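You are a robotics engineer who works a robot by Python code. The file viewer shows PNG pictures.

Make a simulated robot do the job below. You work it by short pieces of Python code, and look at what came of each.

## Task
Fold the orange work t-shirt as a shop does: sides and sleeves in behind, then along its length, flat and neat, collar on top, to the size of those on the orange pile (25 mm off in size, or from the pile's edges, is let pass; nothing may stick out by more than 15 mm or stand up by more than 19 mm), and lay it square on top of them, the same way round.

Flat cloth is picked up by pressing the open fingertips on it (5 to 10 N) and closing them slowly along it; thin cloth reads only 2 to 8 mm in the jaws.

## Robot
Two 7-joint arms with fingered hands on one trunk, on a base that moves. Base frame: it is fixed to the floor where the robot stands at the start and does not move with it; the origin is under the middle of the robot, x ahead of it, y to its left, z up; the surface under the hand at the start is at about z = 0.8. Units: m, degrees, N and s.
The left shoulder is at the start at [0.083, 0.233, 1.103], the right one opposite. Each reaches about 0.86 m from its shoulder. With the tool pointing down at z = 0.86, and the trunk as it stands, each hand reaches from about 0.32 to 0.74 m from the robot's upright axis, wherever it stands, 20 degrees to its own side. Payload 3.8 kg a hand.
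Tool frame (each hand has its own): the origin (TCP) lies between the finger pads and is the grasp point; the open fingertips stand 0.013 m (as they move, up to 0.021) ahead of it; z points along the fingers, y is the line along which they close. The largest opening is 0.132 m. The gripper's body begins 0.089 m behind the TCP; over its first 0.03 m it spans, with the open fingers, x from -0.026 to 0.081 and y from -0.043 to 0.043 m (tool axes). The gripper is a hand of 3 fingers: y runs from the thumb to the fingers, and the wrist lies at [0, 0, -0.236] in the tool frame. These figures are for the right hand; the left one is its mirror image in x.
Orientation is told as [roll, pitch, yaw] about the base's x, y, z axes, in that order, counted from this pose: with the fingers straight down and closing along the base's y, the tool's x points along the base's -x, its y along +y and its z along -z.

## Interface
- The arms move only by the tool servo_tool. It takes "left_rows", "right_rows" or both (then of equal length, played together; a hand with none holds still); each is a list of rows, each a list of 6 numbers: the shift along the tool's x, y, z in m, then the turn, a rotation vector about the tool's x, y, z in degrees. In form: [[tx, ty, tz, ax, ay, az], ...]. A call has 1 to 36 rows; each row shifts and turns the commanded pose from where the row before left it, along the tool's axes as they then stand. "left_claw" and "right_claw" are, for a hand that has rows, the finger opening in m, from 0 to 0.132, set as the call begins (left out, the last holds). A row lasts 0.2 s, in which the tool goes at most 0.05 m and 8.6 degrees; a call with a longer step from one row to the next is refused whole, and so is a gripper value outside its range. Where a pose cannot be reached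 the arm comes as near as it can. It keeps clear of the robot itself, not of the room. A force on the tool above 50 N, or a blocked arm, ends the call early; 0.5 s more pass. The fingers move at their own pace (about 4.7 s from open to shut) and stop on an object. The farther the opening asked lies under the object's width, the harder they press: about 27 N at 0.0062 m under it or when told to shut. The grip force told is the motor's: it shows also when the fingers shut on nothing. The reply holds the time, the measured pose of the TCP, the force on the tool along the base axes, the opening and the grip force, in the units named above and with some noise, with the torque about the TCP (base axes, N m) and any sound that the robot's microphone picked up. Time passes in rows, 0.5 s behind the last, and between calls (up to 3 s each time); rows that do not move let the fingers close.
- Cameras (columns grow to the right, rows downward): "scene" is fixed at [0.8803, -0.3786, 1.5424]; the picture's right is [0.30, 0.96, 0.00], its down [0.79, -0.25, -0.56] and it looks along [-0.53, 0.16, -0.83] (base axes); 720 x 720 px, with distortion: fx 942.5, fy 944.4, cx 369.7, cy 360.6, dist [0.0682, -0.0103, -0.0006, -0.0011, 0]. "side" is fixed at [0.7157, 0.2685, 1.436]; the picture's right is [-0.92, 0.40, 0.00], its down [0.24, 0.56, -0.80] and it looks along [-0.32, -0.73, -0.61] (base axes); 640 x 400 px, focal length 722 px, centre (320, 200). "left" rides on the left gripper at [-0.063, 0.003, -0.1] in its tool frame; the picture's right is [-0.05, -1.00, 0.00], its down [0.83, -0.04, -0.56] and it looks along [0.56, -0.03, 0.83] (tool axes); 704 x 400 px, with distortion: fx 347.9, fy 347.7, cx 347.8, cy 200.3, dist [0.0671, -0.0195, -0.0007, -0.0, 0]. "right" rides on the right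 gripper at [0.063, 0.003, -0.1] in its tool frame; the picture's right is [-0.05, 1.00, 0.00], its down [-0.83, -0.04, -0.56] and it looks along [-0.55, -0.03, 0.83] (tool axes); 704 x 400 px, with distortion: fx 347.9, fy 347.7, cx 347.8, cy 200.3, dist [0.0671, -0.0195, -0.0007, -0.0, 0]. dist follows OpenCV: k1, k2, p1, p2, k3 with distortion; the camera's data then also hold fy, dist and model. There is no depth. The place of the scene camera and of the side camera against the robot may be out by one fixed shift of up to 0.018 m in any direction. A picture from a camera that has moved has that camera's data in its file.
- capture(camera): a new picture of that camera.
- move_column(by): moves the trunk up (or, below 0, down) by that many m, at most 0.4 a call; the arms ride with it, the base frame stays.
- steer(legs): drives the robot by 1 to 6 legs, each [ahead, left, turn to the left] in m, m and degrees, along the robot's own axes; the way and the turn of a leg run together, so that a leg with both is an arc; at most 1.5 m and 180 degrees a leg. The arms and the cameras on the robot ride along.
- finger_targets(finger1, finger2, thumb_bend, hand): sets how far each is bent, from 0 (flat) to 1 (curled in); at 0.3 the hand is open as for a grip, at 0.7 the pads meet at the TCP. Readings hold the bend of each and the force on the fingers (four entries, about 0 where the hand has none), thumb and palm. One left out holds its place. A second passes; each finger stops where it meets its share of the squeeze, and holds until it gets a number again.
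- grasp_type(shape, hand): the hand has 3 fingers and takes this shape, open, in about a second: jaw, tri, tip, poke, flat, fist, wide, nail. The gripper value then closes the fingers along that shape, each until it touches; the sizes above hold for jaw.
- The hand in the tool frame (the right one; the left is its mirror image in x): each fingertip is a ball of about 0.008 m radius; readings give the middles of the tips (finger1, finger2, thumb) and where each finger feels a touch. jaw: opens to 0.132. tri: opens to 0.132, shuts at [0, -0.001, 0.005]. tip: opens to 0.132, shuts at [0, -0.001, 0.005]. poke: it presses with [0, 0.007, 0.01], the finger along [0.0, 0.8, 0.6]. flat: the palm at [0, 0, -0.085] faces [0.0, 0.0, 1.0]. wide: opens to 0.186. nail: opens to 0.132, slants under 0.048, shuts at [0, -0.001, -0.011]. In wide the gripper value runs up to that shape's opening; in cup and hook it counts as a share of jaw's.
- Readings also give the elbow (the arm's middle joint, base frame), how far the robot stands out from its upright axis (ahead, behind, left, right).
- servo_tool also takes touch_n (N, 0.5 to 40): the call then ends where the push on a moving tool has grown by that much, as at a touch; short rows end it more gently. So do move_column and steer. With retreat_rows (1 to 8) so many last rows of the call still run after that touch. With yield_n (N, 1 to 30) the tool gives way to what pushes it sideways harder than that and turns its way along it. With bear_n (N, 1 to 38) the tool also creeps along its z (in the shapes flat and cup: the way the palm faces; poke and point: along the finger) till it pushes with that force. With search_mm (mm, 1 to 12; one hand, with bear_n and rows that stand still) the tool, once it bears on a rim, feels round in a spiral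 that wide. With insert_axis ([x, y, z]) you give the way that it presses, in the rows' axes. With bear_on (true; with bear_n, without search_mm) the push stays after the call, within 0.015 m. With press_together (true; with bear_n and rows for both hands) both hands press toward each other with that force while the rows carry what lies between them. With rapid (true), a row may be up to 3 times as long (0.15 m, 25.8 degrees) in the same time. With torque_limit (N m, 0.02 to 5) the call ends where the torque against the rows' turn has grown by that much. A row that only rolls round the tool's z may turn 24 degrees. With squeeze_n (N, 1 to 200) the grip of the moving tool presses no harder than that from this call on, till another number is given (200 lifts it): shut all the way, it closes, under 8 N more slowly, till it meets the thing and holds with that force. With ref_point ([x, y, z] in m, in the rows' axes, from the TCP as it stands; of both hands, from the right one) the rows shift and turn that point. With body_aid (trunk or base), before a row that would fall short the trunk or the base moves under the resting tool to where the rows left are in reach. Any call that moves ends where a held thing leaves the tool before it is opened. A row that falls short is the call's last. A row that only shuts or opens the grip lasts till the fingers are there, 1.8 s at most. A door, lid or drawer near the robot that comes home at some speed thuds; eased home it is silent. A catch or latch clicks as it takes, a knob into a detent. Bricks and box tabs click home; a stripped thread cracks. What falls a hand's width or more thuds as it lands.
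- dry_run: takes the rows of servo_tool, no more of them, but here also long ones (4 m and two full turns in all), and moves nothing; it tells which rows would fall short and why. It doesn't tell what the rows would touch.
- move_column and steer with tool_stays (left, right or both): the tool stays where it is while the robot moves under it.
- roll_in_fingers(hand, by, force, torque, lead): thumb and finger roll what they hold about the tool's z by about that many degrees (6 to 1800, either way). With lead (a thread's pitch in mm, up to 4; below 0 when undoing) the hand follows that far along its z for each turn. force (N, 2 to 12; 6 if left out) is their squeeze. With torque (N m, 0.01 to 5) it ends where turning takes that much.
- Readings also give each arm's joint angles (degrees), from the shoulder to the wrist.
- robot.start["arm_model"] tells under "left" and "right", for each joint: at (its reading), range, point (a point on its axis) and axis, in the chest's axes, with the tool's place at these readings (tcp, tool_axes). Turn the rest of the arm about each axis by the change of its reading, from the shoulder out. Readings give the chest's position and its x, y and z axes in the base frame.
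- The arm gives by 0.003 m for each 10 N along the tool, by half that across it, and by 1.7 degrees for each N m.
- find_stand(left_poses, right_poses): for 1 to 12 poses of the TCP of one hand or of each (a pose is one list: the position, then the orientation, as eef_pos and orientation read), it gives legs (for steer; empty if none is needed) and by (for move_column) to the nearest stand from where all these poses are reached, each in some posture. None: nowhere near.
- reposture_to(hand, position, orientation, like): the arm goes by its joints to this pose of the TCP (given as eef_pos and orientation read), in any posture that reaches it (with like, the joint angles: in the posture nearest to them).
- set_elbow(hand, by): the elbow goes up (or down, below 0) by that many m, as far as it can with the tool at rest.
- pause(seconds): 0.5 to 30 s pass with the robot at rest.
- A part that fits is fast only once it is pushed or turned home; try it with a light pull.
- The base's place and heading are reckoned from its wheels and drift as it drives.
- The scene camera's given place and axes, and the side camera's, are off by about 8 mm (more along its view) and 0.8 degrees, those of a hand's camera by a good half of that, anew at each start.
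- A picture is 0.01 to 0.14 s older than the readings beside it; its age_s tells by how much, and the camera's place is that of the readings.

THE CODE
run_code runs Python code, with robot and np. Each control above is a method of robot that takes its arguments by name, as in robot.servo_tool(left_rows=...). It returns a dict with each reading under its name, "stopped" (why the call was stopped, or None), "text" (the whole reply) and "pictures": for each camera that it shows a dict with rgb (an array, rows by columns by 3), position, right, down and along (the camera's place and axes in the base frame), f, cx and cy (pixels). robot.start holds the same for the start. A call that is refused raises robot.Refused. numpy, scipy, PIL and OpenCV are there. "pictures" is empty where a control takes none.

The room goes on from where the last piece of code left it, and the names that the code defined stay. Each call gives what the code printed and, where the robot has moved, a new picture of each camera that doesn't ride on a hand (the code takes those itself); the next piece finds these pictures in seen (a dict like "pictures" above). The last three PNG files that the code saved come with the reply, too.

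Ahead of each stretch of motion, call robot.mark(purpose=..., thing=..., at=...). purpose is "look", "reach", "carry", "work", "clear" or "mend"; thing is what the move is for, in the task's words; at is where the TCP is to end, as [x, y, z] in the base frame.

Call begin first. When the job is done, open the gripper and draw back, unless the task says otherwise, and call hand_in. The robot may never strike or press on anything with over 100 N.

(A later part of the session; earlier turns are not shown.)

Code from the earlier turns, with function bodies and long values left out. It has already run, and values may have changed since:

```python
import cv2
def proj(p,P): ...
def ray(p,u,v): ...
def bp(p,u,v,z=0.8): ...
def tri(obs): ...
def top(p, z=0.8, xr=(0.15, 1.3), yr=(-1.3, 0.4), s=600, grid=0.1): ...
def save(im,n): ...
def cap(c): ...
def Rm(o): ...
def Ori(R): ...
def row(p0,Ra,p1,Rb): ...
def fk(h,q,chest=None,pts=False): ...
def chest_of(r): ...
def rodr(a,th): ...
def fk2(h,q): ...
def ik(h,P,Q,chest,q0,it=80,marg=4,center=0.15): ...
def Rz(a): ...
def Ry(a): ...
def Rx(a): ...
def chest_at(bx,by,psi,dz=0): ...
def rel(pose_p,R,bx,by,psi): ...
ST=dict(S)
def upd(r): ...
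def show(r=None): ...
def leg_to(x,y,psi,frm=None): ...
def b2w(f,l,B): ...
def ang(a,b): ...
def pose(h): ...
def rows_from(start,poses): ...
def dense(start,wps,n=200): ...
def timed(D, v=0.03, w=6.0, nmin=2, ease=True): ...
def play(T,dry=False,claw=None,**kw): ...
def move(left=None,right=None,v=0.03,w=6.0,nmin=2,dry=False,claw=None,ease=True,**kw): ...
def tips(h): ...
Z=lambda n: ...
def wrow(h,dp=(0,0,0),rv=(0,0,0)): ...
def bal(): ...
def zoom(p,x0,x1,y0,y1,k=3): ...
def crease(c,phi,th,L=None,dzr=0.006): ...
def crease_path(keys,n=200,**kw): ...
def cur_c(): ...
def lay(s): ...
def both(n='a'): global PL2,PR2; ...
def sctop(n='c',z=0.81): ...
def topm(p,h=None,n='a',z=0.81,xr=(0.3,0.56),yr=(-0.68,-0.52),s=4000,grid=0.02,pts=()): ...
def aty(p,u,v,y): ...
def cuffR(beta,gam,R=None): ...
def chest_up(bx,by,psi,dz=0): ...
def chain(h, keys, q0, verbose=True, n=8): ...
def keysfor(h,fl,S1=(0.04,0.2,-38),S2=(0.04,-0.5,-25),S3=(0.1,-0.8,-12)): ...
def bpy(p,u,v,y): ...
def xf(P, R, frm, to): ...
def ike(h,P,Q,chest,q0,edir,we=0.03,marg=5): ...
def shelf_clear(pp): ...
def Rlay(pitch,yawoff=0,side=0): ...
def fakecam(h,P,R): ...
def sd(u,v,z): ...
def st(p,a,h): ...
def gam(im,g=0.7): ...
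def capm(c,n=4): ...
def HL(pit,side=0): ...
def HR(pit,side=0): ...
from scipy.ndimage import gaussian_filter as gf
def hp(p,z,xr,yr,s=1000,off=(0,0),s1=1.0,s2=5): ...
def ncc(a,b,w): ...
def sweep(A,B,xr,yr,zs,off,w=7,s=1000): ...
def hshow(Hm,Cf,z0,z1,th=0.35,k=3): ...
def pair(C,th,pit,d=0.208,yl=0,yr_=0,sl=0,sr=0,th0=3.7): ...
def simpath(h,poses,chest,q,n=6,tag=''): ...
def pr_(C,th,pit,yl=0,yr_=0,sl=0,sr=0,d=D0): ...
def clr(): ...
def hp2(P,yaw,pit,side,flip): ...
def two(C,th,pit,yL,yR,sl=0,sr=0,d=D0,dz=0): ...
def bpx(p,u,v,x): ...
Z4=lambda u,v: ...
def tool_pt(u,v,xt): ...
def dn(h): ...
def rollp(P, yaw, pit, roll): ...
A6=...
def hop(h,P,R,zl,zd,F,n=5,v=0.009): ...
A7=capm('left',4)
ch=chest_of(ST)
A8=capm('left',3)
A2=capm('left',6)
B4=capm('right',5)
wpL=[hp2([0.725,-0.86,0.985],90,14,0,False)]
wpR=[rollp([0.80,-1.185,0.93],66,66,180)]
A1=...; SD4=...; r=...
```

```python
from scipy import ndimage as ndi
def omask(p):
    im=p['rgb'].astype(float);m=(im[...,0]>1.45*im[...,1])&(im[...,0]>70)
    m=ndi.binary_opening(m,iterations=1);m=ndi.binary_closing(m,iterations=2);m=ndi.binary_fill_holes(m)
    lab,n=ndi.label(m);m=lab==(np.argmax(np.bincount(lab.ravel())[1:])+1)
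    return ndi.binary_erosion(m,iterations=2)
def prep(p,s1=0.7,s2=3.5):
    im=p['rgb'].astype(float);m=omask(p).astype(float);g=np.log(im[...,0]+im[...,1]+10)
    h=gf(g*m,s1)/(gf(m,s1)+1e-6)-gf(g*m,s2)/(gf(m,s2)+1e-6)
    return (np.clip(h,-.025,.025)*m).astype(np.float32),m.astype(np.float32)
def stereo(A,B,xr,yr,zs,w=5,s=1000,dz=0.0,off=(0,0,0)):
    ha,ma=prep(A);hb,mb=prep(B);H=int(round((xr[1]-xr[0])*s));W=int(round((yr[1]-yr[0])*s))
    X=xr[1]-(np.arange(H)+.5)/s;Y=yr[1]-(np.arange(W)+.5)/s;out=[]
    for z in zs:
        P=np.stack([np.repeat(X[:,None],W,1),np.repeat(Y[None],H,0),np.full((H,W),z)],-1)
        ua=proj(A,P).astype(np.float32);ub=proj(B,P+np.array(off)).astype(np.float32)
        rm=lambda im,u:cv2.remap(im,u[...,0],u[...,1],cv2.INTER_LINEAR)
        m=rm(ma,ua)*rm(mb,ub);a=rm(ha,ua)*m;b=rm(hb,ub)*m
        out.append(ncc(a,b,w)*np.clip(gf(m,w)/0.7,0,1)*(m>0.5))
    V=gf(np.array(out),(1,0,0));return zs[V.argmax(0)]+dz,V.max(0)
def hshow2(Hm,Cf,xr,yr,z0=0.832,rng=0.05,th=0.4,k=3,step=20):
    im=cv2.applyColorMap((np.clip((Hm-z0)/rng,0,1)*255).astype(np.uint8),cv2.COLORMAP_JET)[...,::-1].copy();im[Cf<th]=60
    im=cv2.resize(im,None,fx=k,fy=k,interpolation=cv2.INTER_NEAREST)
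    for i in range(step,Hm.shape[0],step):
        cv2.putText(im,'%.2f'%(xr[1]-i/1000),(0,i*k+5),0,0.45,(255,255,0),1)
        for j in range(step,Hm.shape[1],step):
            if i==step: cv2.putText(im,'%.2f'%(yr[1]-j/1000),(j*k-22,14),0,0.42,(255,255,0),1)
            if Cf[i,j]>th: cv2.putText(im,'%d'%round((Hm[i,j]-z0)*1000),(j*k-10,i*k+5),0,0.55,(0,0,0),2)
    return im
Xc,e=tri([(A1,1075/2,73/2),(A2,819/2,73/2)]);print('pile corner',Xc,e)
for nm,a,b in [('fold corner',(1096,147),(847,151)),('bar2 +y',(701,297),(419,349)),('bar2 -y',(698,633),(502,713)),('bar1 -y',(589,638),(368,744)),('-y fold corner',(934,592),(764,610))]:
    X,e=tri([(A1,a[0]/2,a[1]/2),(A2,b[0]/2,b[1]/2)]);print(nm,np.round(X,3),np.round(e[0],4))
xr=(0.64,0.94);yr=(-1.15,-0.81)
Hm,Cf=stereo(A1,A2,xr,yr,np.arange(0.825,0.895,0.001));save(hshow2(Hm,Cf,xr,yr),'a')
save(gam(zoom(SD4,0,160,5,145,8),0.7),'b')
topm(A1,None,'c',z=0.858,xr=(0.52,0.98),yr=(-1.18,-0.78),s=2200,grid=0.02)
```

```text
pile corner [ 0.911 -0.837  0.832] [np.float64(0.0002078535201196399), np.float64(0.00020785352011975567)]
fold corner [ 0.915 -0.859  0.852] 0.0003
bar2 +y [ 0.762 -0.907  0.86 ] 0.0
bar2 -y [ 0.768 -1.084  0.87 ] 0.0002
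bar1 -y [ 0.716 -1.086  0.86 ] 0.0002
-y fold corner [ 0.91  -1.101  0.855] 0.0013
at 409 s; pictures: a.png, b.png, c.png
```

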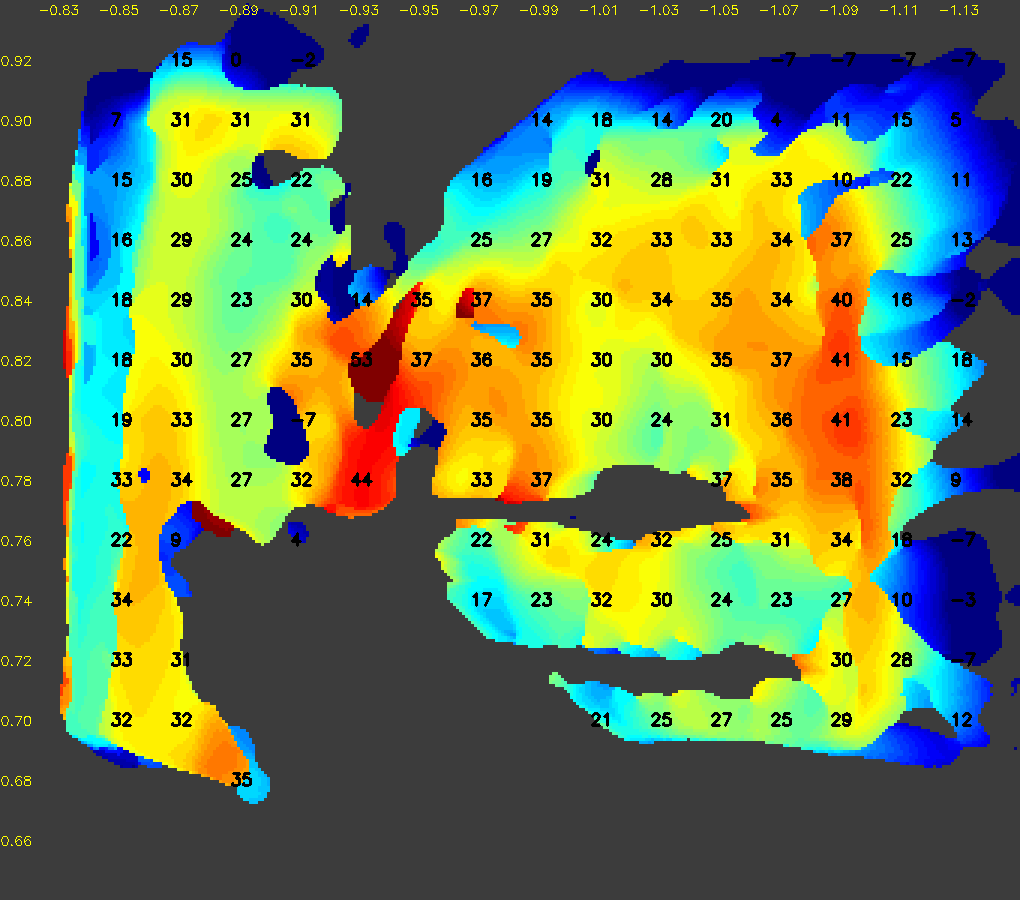

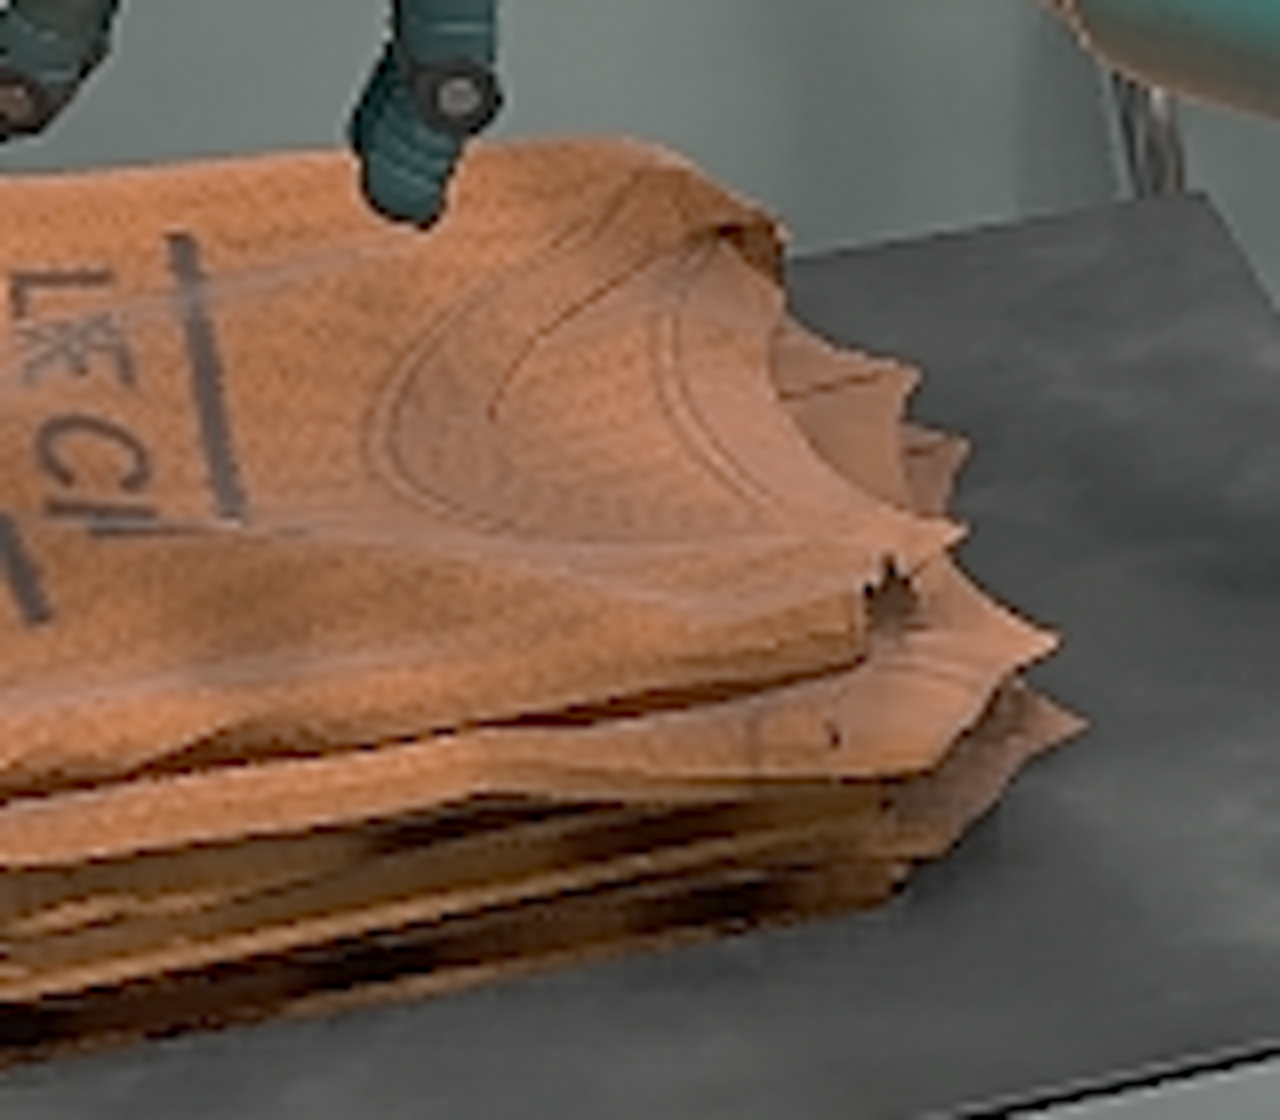

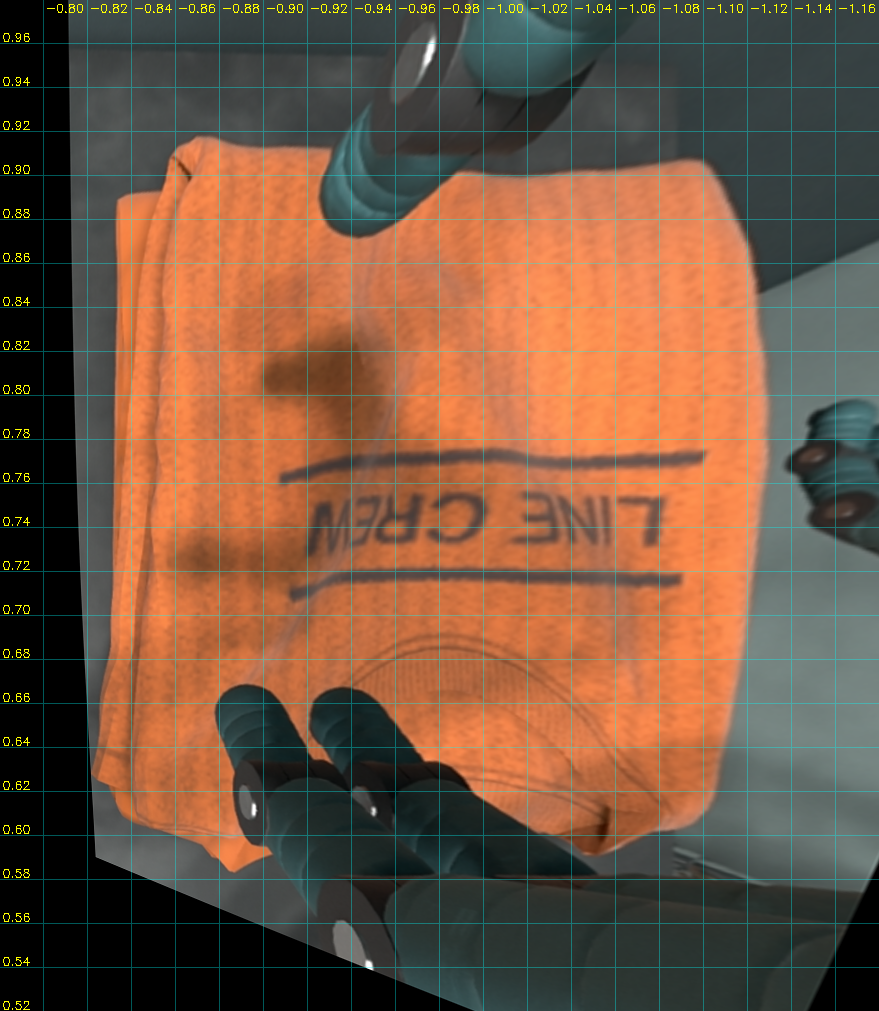

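```python
def RR(yaw,pit=65): return rollp([0,0,0],yaw,pit,180)[1]
wp=[rollp([0.815,-1.17,0.965],68,66,180),rollp([0.845,-1.07,0.955],76,65,180),rollp([0.855,-1.025,0.925],78,65,180),rollp([0.855,-1.025,0.897],78,65,180)]
simpath('right',[pose('right')]+wp+[rollp([0.855,-1.115,0.885],78,65,180),rollp([0.78,-1.115,0.885],70,65,180),rollp([0.71,-1.115,0.885],58,65,180),rollp([0.65,-1.115,0.88],46,65,180)],chest_of(ST),np.array(ST['right_joint angles']))
r=move(right=wp,v=0.015,w=4,dry=True)
if 'every row' in r['text']:
    robot.mark(purpose="reach",thing="top of the orange t-shirt",at=[0.855,-1.025,0.897])
    r=move(right=wp,v=0.015,w=4,claw={'right':0.013})
    robot.mark(purpose="work",thing="smooth the orange t-shirt out to the right edge",at=[0.855,-1.115,0.888])
    rows=Z(3)+[wrow('right',(0,-0.004,0))]*2+[wrow('right',(0,-0.006,0))]*7
    r=upd(robot.servo_tool(right_rows=rows,bear_n=5,insert_axis=dn('right')));show(r)
    A9=capm('left',4);B6=capm('right',4)
    save(cv2.resize(gam(A9['rgb'],0.9),None,fx=2,fy=2,interpolation=cv2.INTER_CUBIC),'a')
    save(cv2.resize(gam(B6['rgb'],0.6),None,fx=2,fy=2,interpolation=cv2.INTER_CUBIC),'b')
```

```text
r0 [ 97  -6  79  82 -18 -52 131] err 0.000 sw 0.51 elb [ 0.44 -0.85  0.97] wr [ 0.6  -1.1   1.03] clear 0.069
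 r1 [104  -6  84  81 -23 -53 129] err 0.000 sw 0.51 elb [ 0.45 -0.84  1.01] wr [ 0.61 -1.09  1.06] clear 0.072
 r2 [107 -14  86  81 -24 -52 126] err 0.000 sw 0.51 elb [ 0.44 -0.8   1.01] wr [ 0.64 -1.02  1.05] clear 0.092
 r3 [104 -19  85  80 -23 -48 127] err 0.000 sw 0.51 elb [ 0.43 -0.78  1.  ] wr [ 0.65 -0.98  1.02] clear 0.104
 r4 [100 -19  83  78 -20 -46 127] err 0.000 sw 0.52 elb [ 0.42 -0.78  0.98] wr [ 0.65 -0.98  1.  ] clear 0.103
 r5 [ 99  -6  85  69 -13 -49 120] err 0.000 sw 0.54 elb [ 0.44 -0.85  0.98] wr [ 0.65 -1.07  0.98] clear 0.102
 r6 [ 99 -18  88  92 -15 -52 120] err 0.000 sw 0.47 elb [ 0.42 -0.79  0.97] wr [ 0.58 -1.04  0.98] clear 0.085
 r7 [ 69 -19  48 107 -23 -58 159] err 0.000 sw 0.42 elb [ 0.35 -0.8   0.86] wr [ 0.53 -1.    0.98] clear 0.069
 r8 [ 61 -19  40 116 -31 -62 168] err 0.022 sw 0.38 elb [ 0.32 -0.8   0.83] wr [ 0.49 -0.99  0.99] clear 0.051
18 rows: every row is in reach []
t 412.9 stopped None base [0.1194, -0.6505, -13.4] chest [0.1524, -0.6536, 1.09] 25.1
  left [0.7256, -0.8603, 0.9858] [-14.0, 0.0, 90.1] F [0.2, 0.1, -0.5] w 0.0881 g 0.2 q [ 126.   14.  -67.   38. -102.   95.   64.]
  right [0.8554, -1.026, 0.8966] [-64.8, 0.0, 77.5] F [0.5, 2.1, 2.9] w 0.0129 g 0.1 q [ 96. -18.  75.  78. -20. -47. 133.]
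t 415.9 stopped None base [0.1194, -0.6505, -13.4] chest [0.1523, -0.6533, 1.09] 25.1
  left [0.7255, -0.86, 0.9859] [-14.0, 0.0, 90.1] F [0.2, 0.1, -0.7] w 0.0881 g 0.0 q [ 126.   14.  -67.   38. -102.   95.   64.]
  right [0.8559, -1.0752, 0.8911] [-64.6, -0.1, 77.5] F [0.3, 3.7, 3.6] w 0.0119 g 0.1 q [ 95. -11.  76.  74. -15. -49. 130.]
at 416 s; pictures: scene, side, a.png, b.png
```

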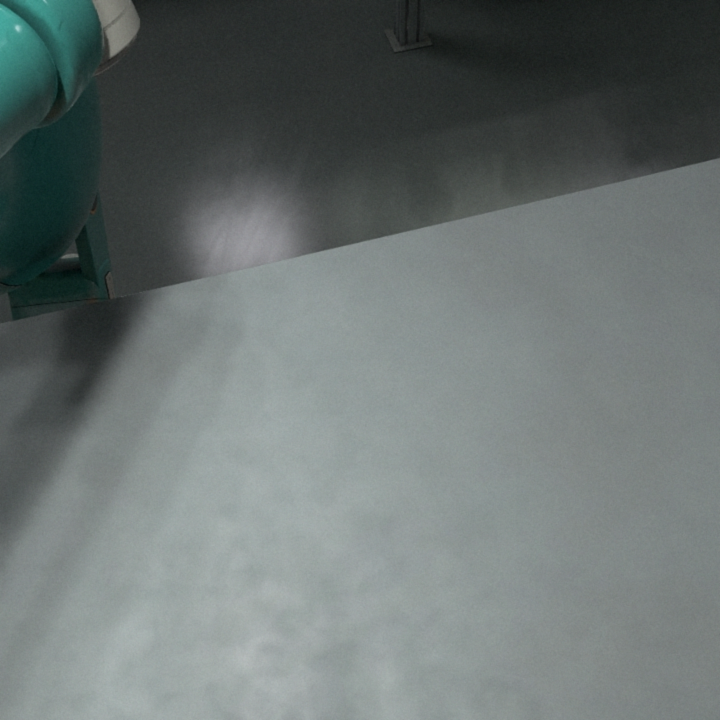

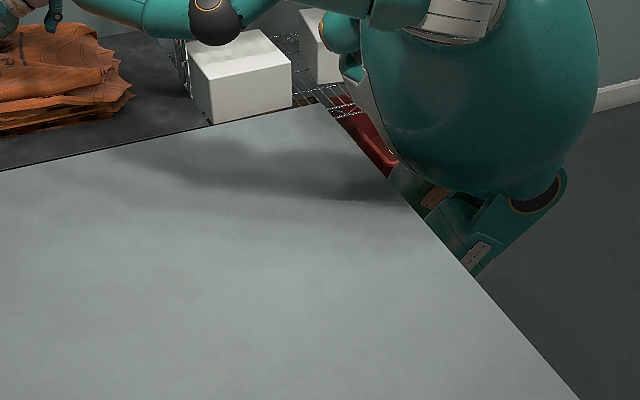

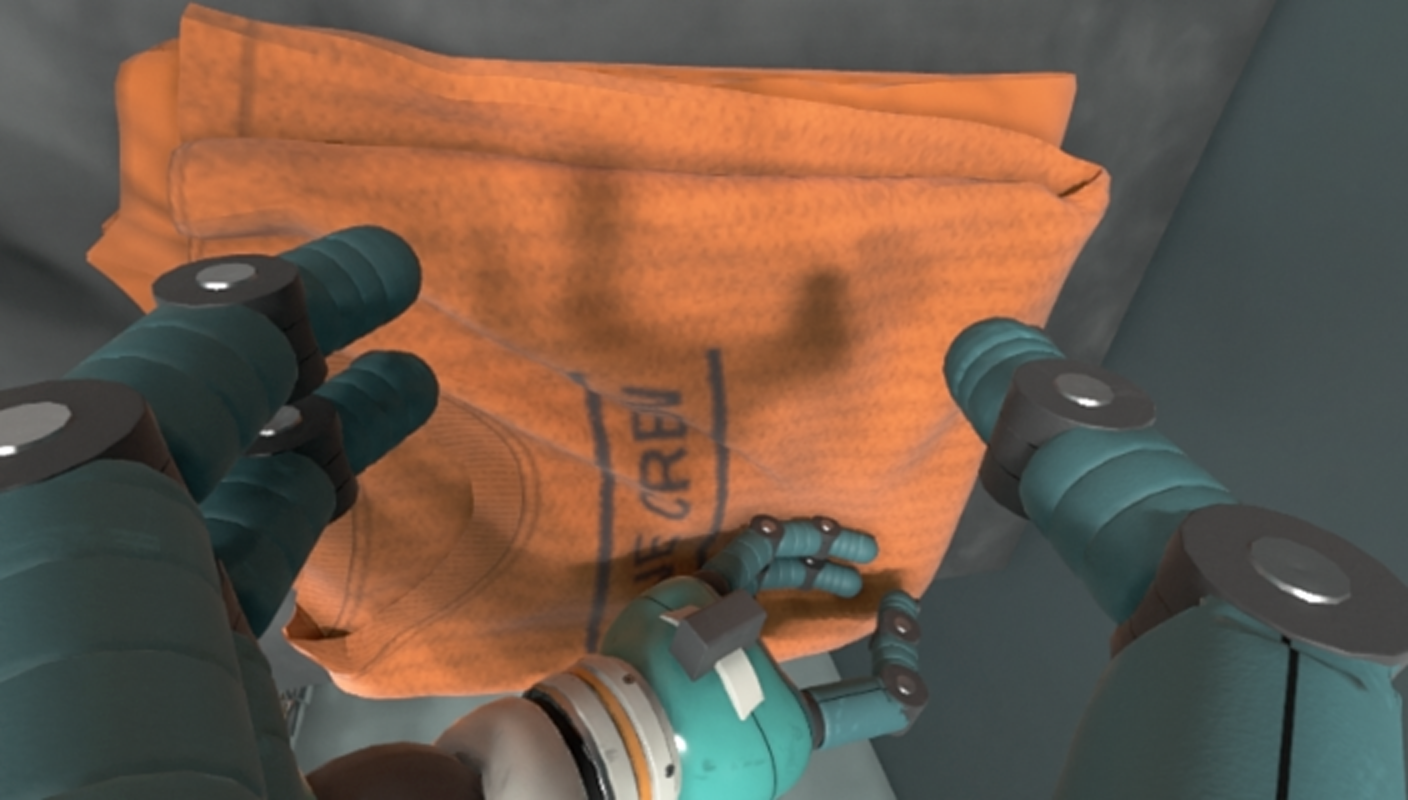

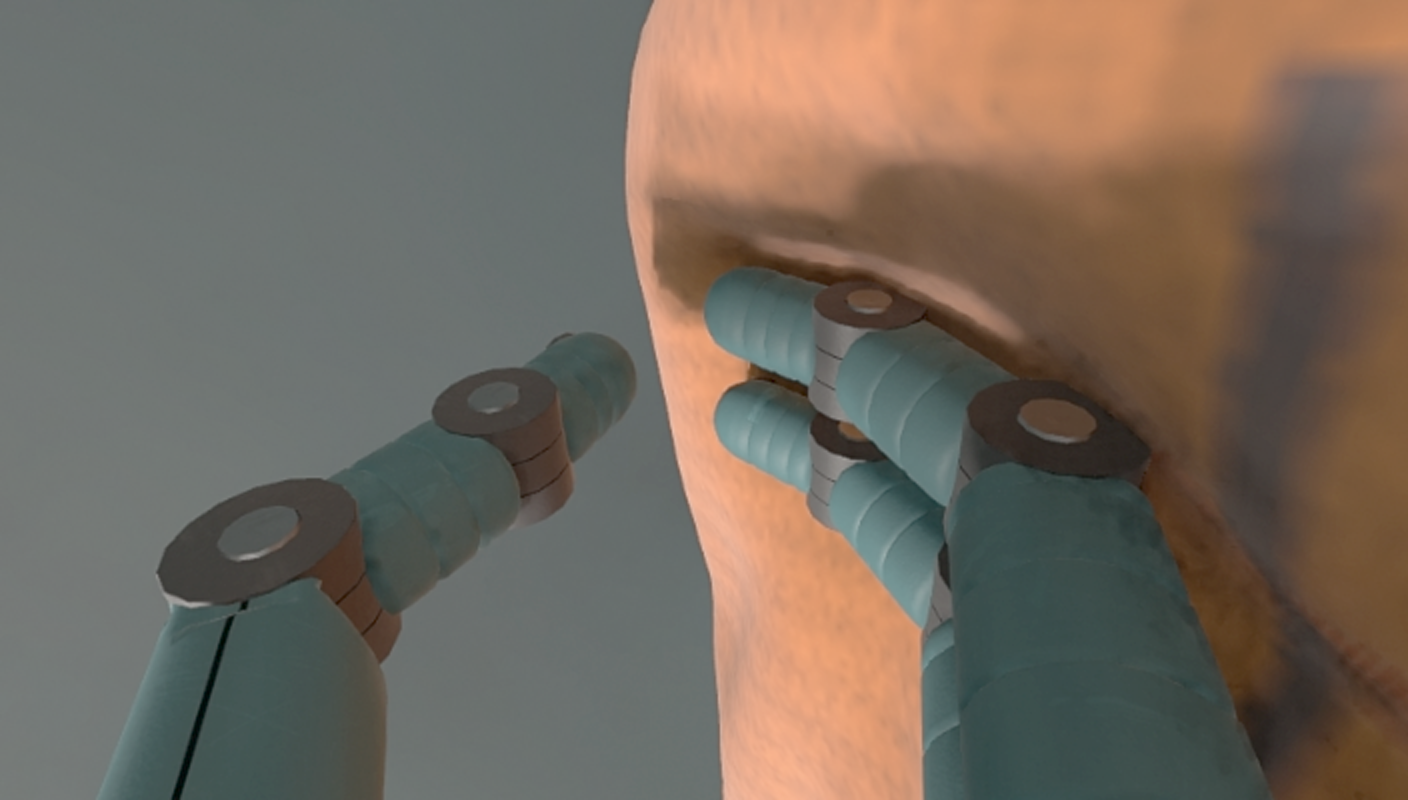

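```python
topm(A9,None,'a',z=0.858,xr=(0.52,0.98),yr=(-1.18,-0.78),s=2200,grid=0.02)
wp=[hp2([0.76,-0.89,0.965],72,36,0,False),hp2([0.795,-0.922,0.925],52,62,0,False),hp2([0.80,-0.925,0.905],50,64,0,False)]
simpath('left',[pose('left')]+wp+[hp2([0.792,-0.89,0.876],50,64,0,False)],chest_of(ST),np.array(ST['left_joint angles']));clr()
r=move(left=wp,v=0.015,w=4.5,dry=True)
if 'every row' in r['text']:
    robot.mark(purpose="mend",thing="upper half of the orange t-shirt",at=[0.80,-0.925,0.905])
    r=move(left=wp,v=0.015,w=4.5,claw={'left':0.013})
    A10=capm('left',4)
    save(cv2.resize(gam(A10['rgb'],0.8),None,fx=2,fy=2,interpolation=cv2.INTER_CUBIC),'b')
    topm(A10,'left','c',z=0.858,xr=(0.72,0.94),yr=(-1.0,-0.80),s=3600,grid=0.02)
```

```text
l0 [ 127   14  -69   38 -101   95   64] err 0.000 sw 0.61 elb [ 0.52 -0.61  1.16] wr [ 0.67 -0.86  1.22] clear 0.268
 l1 [ 125   23  -82   63 -111   73   67] err 0.000 sw 0.56 elb [ 0.55 -0.56  1.16] wr [ 0.63 -0.85  1.16] clear 0.252
 l2 [ 115   30  -90   76 -148   44   81] err 0.000 sw 0.52 elb [ 0.57 -0.51  1.11] wr [ 0.63 -0.79  1.04] clear 0.257
 l3 [ 111   29  -88   74 -154   41   82] err 0.000 sw 0.53 elb [ 0.57 -0.51  1.08] wr [ 0.64 -0.79  1.01] clear 0.297
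 l4 [ 106   34  -87   82 -160   42   84] err 0.001 sw 0.51 elb [ 0.57 -0.47  1.06] wr [ 0.63 -0.75  0.98] clear 0.306
elbow [ 0.43  -0.826  0.961] wrist [ 0.647 -1.029  0.993] clear 0.103
18 rows: every row is in reach []
t 420.0 stopped None base [0.1194, -0.6505, -13.4] chest [0.1523, -0.6533, 1.0901] 25.1
  left [0.7994, -0.9247, 0.9051] [-63.9, -0.2, 50.0] F [-0.1, -0.8, -0.5] w 0.0122 g 0.0 q [ 107.   29.  -81.   74. -155.   43.   75.]
  right [0.8559, -1.0752, 0.8913] [-64.6, 0.0, 77.5] F [0.5, 3.6, 3.6] w 0.0133 g 0.1 q [ 95. -11.  76.  74. -15. -49. 130.]
at 420 s; pictures: scene, side, a.png, b.png, c.png
```

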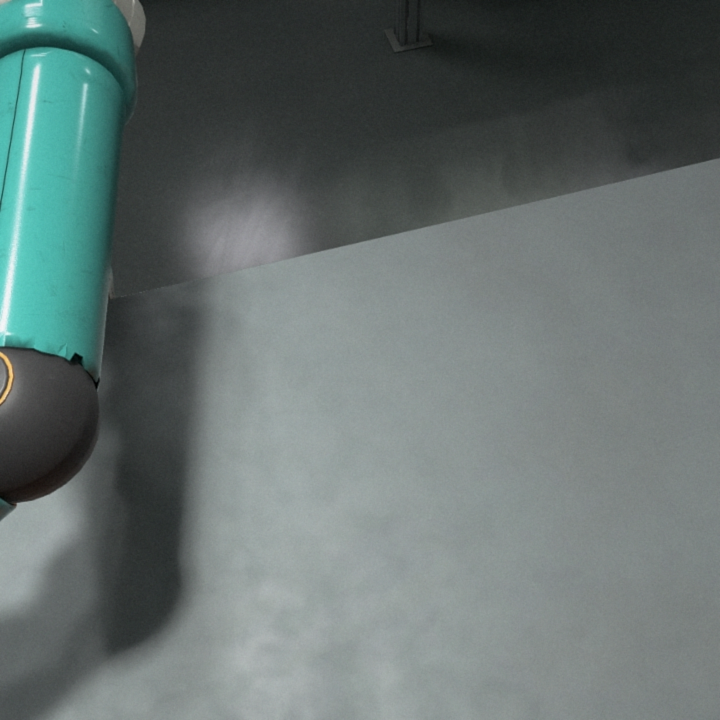

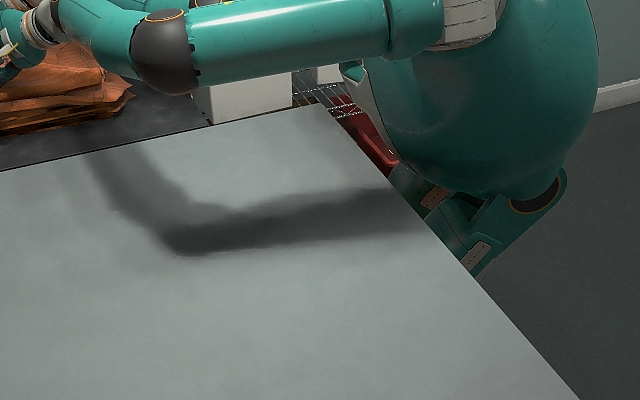

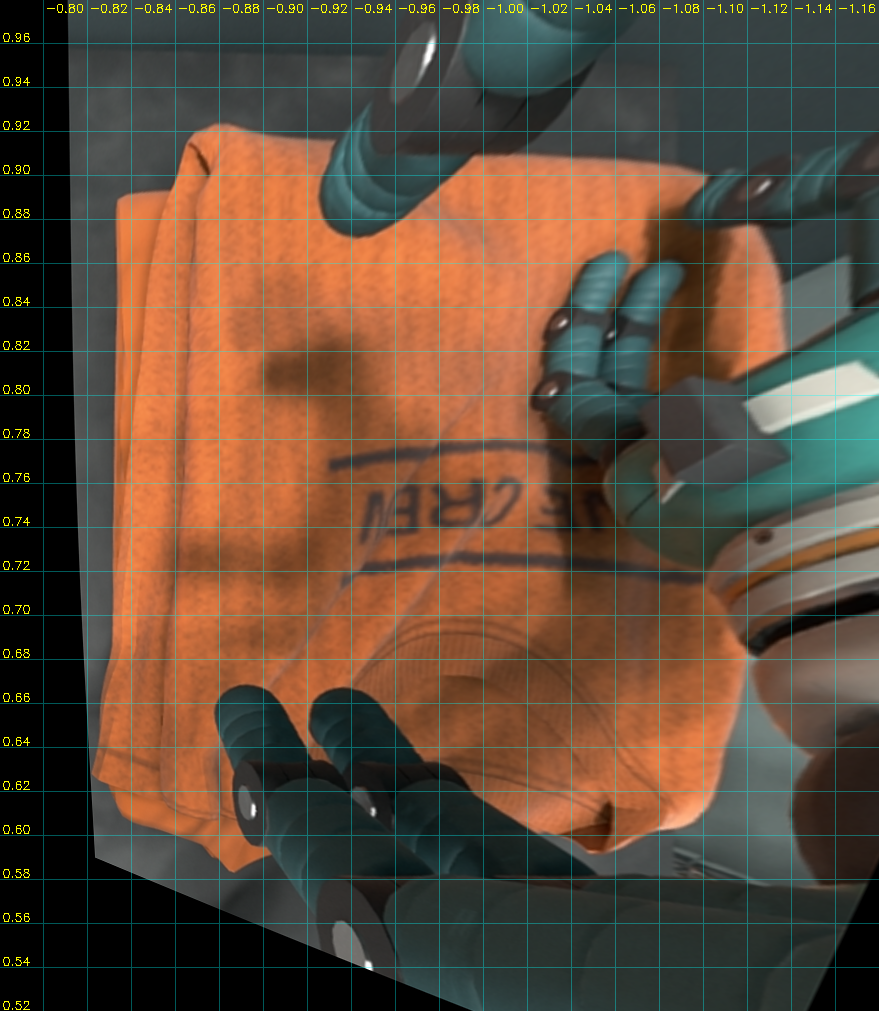

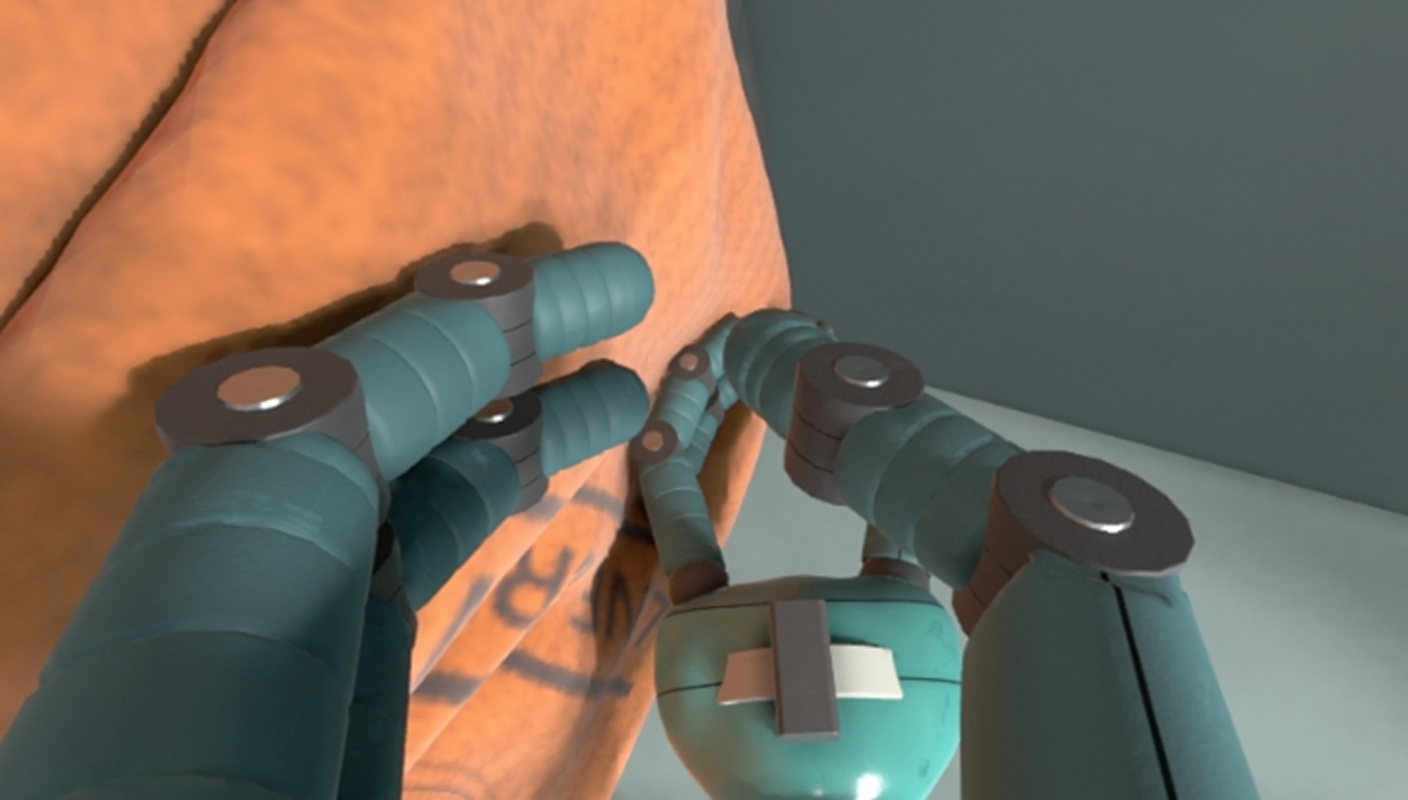

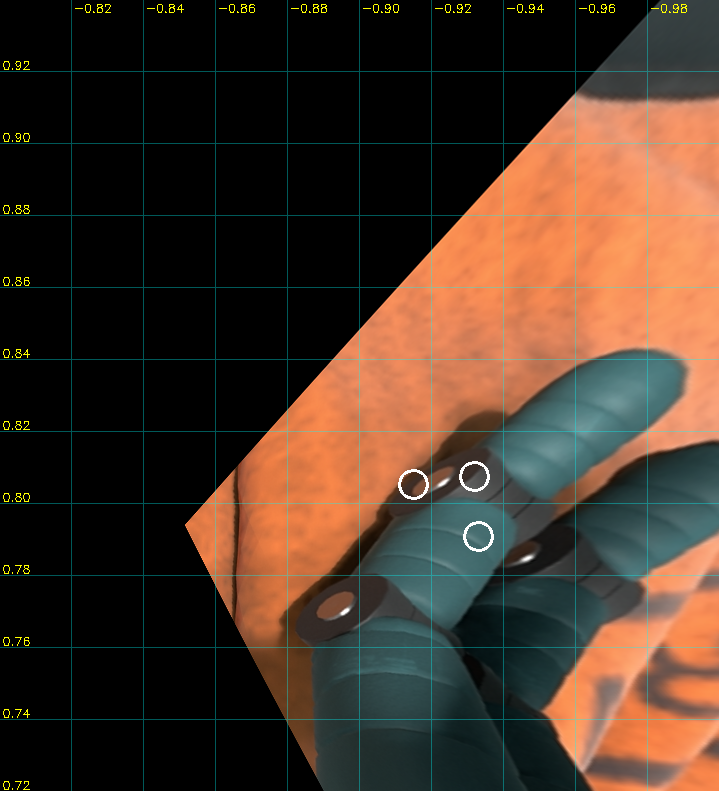

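```python
r=move(left=[hp2([0.80,-0.925,0.880],50,64,0,False)],v=0.008,w=3)
robot.mark(purpose="mend",thing="draw the upper half of the orange t-shirt back over the lower",at=[0.793,-0.90,0.877])
print(dn('left'),dn('right'))
L=Z(2)+[wrow('left',(-0.0011,0.004,0))]*6;Rr=Z(2)+[wrow('right',(0,0.004,0))]*6
r=upd(robot.servo_tool(left_rows=L,right_rows=Rr,bear_n=3.2,insert_axis=dn('left')));show(r)
A11=capm('left',4);SD5=capm('side',4)
save(cv2.resize(gam(A11['rgb'],0.8),None,fx=2,fy=2,interpolation=cv2.INTER_CUBIC),'a')
topm(A11,'left','b',z=0.852,xr=(0.72,0.94),yr=(-1.0,-0.80),s=3600,grid=0.02)
save(gam(zoom(SD5,0,200,0,150,6),0.7),'c')
```

```text
t 421.7 stopped None base [0.1194, -0.6505, -13.4] chest [0.152, -0.6532, 1.0904] 25.0
  left [0.8002, -0.9255, 0.8804] [-64.0, 0.3, 50.0] F [0.1, -0.6, 2.3] w 0.0105 g 0.1 q [ 104.   28.  -82.   72. -158.   41.   77.]
  right [0.8558, -1.0752, 0.8913] [-64.7, 0.0, 77.5] F [0.7, 3.6, 3.8] w 0.0133 g 0.1 q [ 95. -11.  76.  73. -15. -49. 130.]
[-0.0052359638314195545, 0.898781725852766, 0.43836513770586216] [-5.551115123125783e-17, 0.9040825496607785, 0.4273578633871924]
t 423.8 stopped None base [0.1194, -0.6505, -13.4] chest [0.1522, -0.6537, 1.0904] 25.1
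  left [0.7934, -0.9021, 0.878] [-64.1, 0.3, 50.0] F [0.8, -3.3, 2.0] w 0.0122 g 0.0 q [ 102.   32.  -81.   79. -160.   43.   78.]
  right [0.8562, -1.0521, 0.8909] [-64.7, 0.1, 77.5] F [0.3, 0.6, 2.6] w 0.0129 g 0.0 q [ 95. -14.  75.  75. -17. -48. 131.]
at 424 s; pictures: scene, side, a.png, b.png, c.png
```

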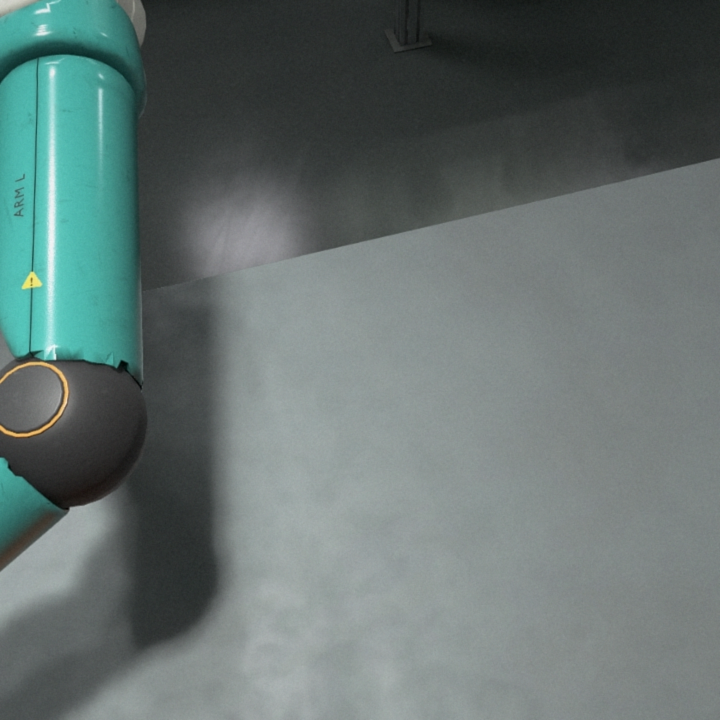

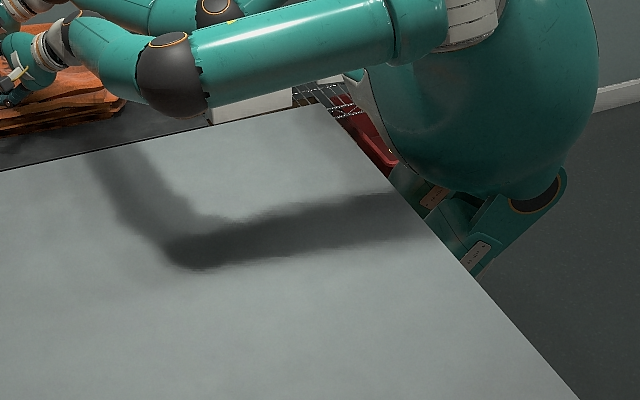

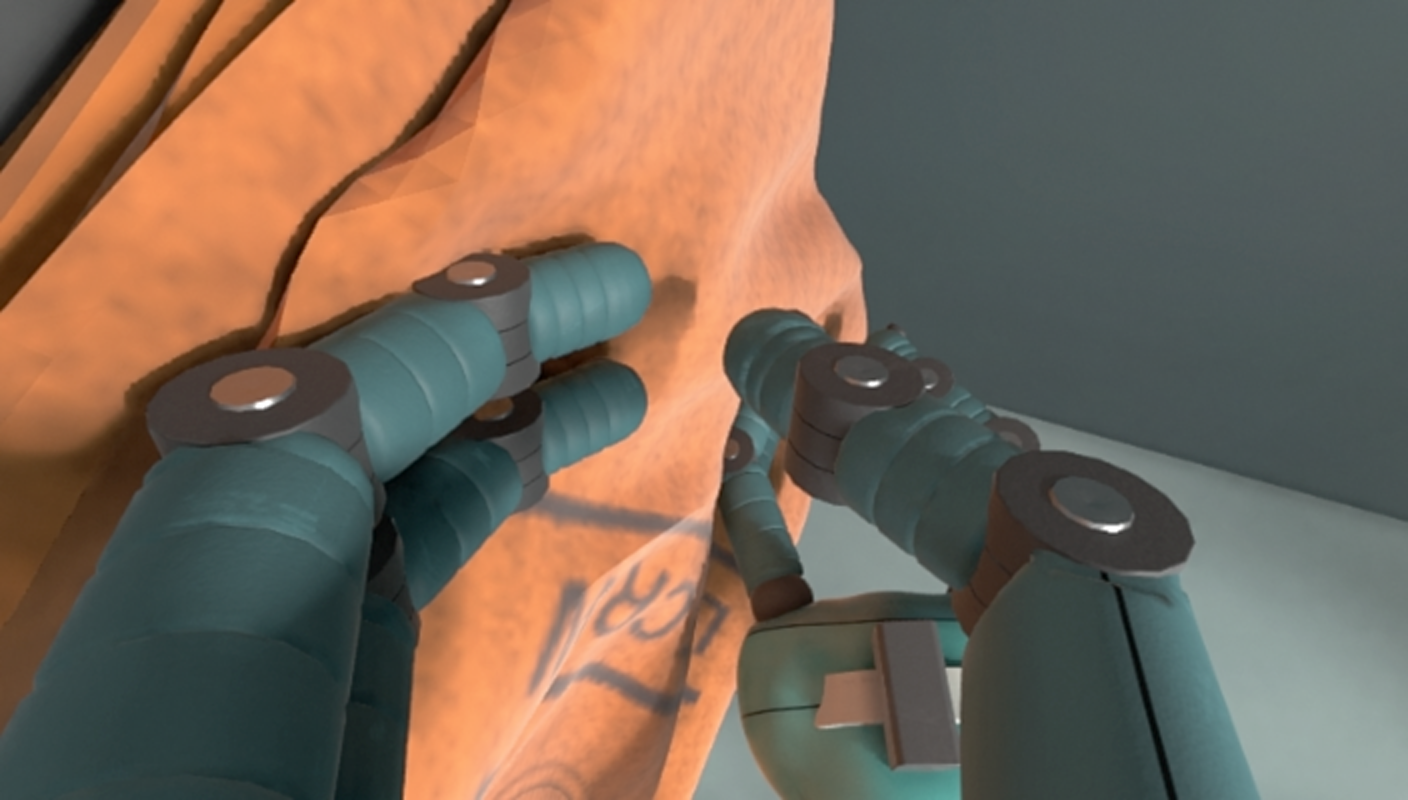

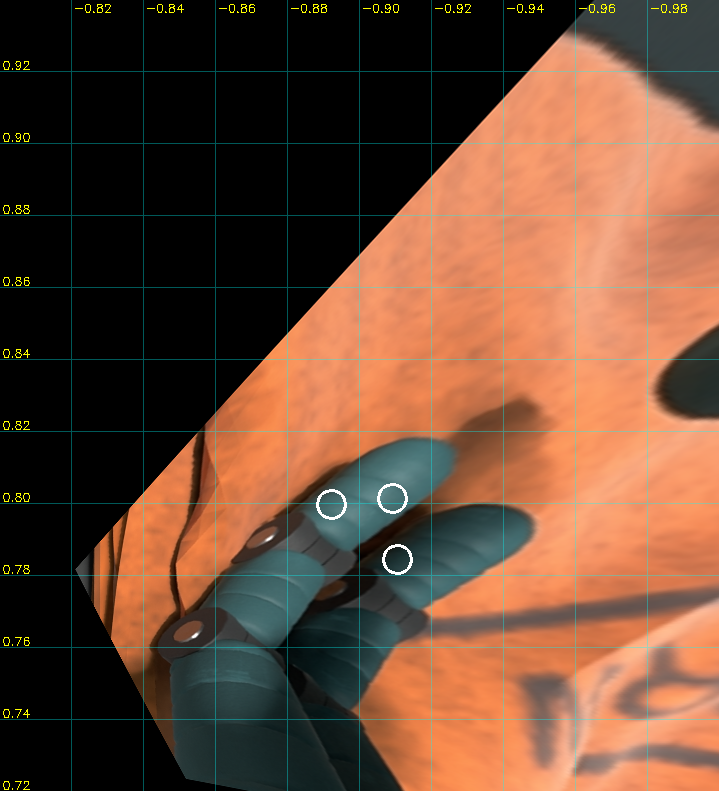

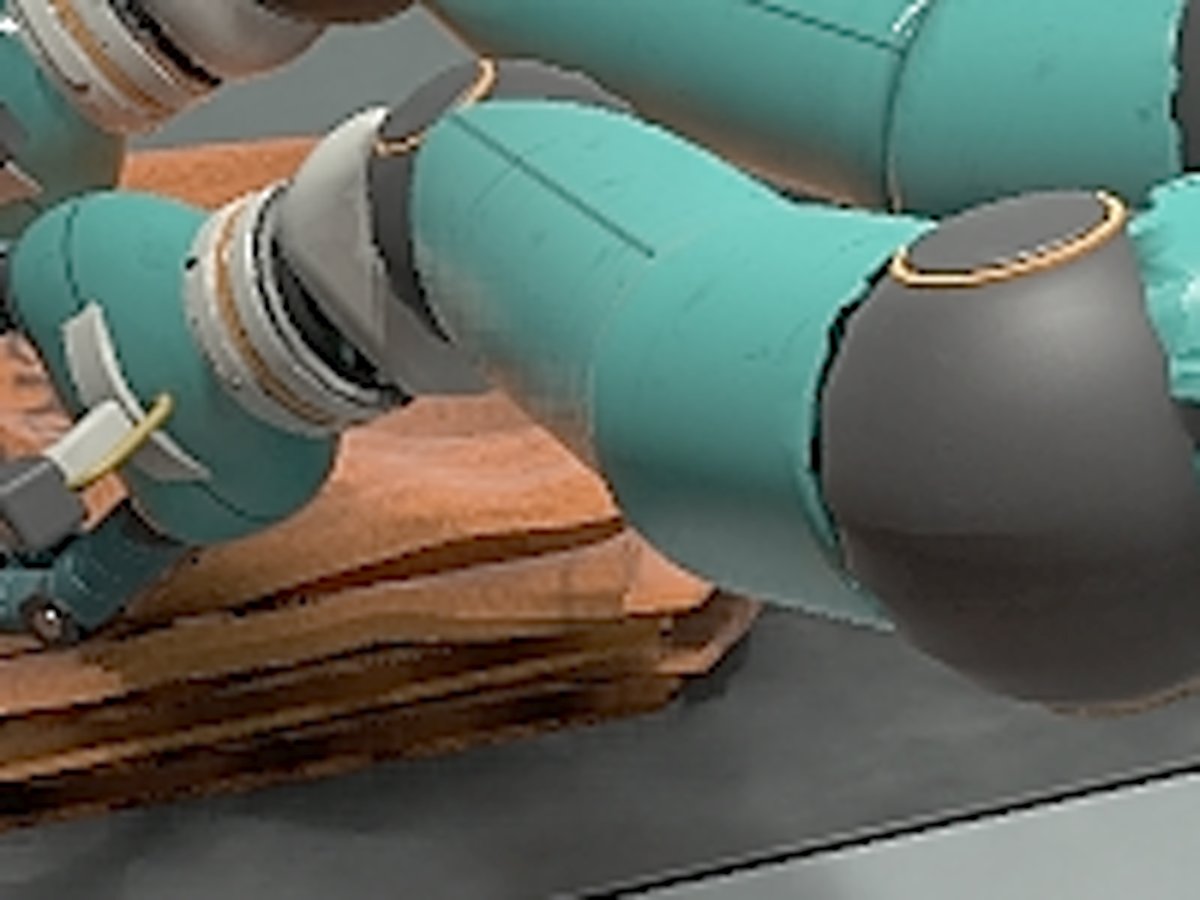

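```python
wp=[hp2([0.79,-0.90,0.905],49,62,0,False),hp2([0.75,-0.88,0.93],30,38,0,False),hp2([0.705,-0.866,0.905],5,13,0,False)]
simpath('left',[pose('left')]+wp,chest_of(ST),np.array(ST['left_joint angles']))
r=move(left=wp,v=0.018,w=6,dry=True)
if 'every row' in r['text']:
    robot.mark(purpose="mend",thing="left edge of the upper half of the orange t-shirt",at=[0.705,-0.866,0.905])
    p,R=pose('right')
    r=move(left=wp[:1],right=[(p-np.array([0,0,0.0035]),R)],v=0.012,w=6)
    r=move(left=wp[1:],v=0.018,w=6,claw={'left':0.028})
    A12=capm('left',4);SD5=capm('side',4)
    save(cv2.resize(gam(A12['rgb'],0.8),None,fx=2,fy=2,interpolation=cv2.INTER_CUBIC),'a')
    topm(A12,'left','b',z=0.855,xr=(0.56,0.78),yr=(-1.06,-0.80),s=3600,grid=0.02)
    save(gam(zoom(SD5,0,200,0,150,6),0.7),'c')
```

```text
l0 [ 109   32  -90   79 -160   41   87] err 0.000 sw 0.52 elb [ 0.57 -0.49  1.07] wr [ 0.63 -0.77  0.98] clear 0.316
 l1 [ 110   34  -86   81 -152   42   79] err 0.000 sw 0.51 elb [ 0.57 -0.48  1.08] wr [ 0.63 -0.76  1.02] clear 0.316
 l2 [121  38 -89  74 -89  45  20] err 0.000 sw 0.53 elb [ 0.57 -0.48  1.15] wr [ 0.68 -0.75  1.12] clear 0.322
 l3 [122  24 -84  50 -74  76 -20] err 0.000 sw 0.59 elb [ 0.55 -0.55  1.14] wr [ 0.7  -0.81  1.14] clear 0.304
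15 rows: every row is in reach []
t 425.3 stopped None base [0.1194, -0.6505, -13.4] chest [0.1521, -0.6536, 1.0904] 25.1
  left [0.7905, -0.8991, 0.904] [-62.2, -0.4, 48.8] F [0.2, -1.0, -0.6] w 0.0112 g 0.1 q [ 106.   34.  -81.   81. -153.   44.   74.]
  right [0.8558, -1.0523, 0.8881] [-64.7, 0.1, 77.5] F [0.2, 0.9, 4.3] w 0.0129 g 0.1 q [ 95. -14.  75.  75. -17. -47. 131.]
t 428.5 stopped None base [0.1194, -0.6505, -13.4] chest [0.1524, -0.654, 1.0888] 25.2
  left [0.7044, -0.867, 0.906] [-13.1, 0.1, 5.1] F [0.0, -0.1, -0.1] w 0.0258 g 0.0 q [122.  24. -83.  50. -75.  76. -20.]
  right [0.8558, -1.0524, 0.8885] [-64.7, 0.1, 77.5] F [0.7, 0.9, 4.6] w 0.0133 g 0.1 q [ 95. -14.  75.  75. -17. -48. 131.]
at 429 s; pictures: scene, side, a.png, b.png, c.png
```

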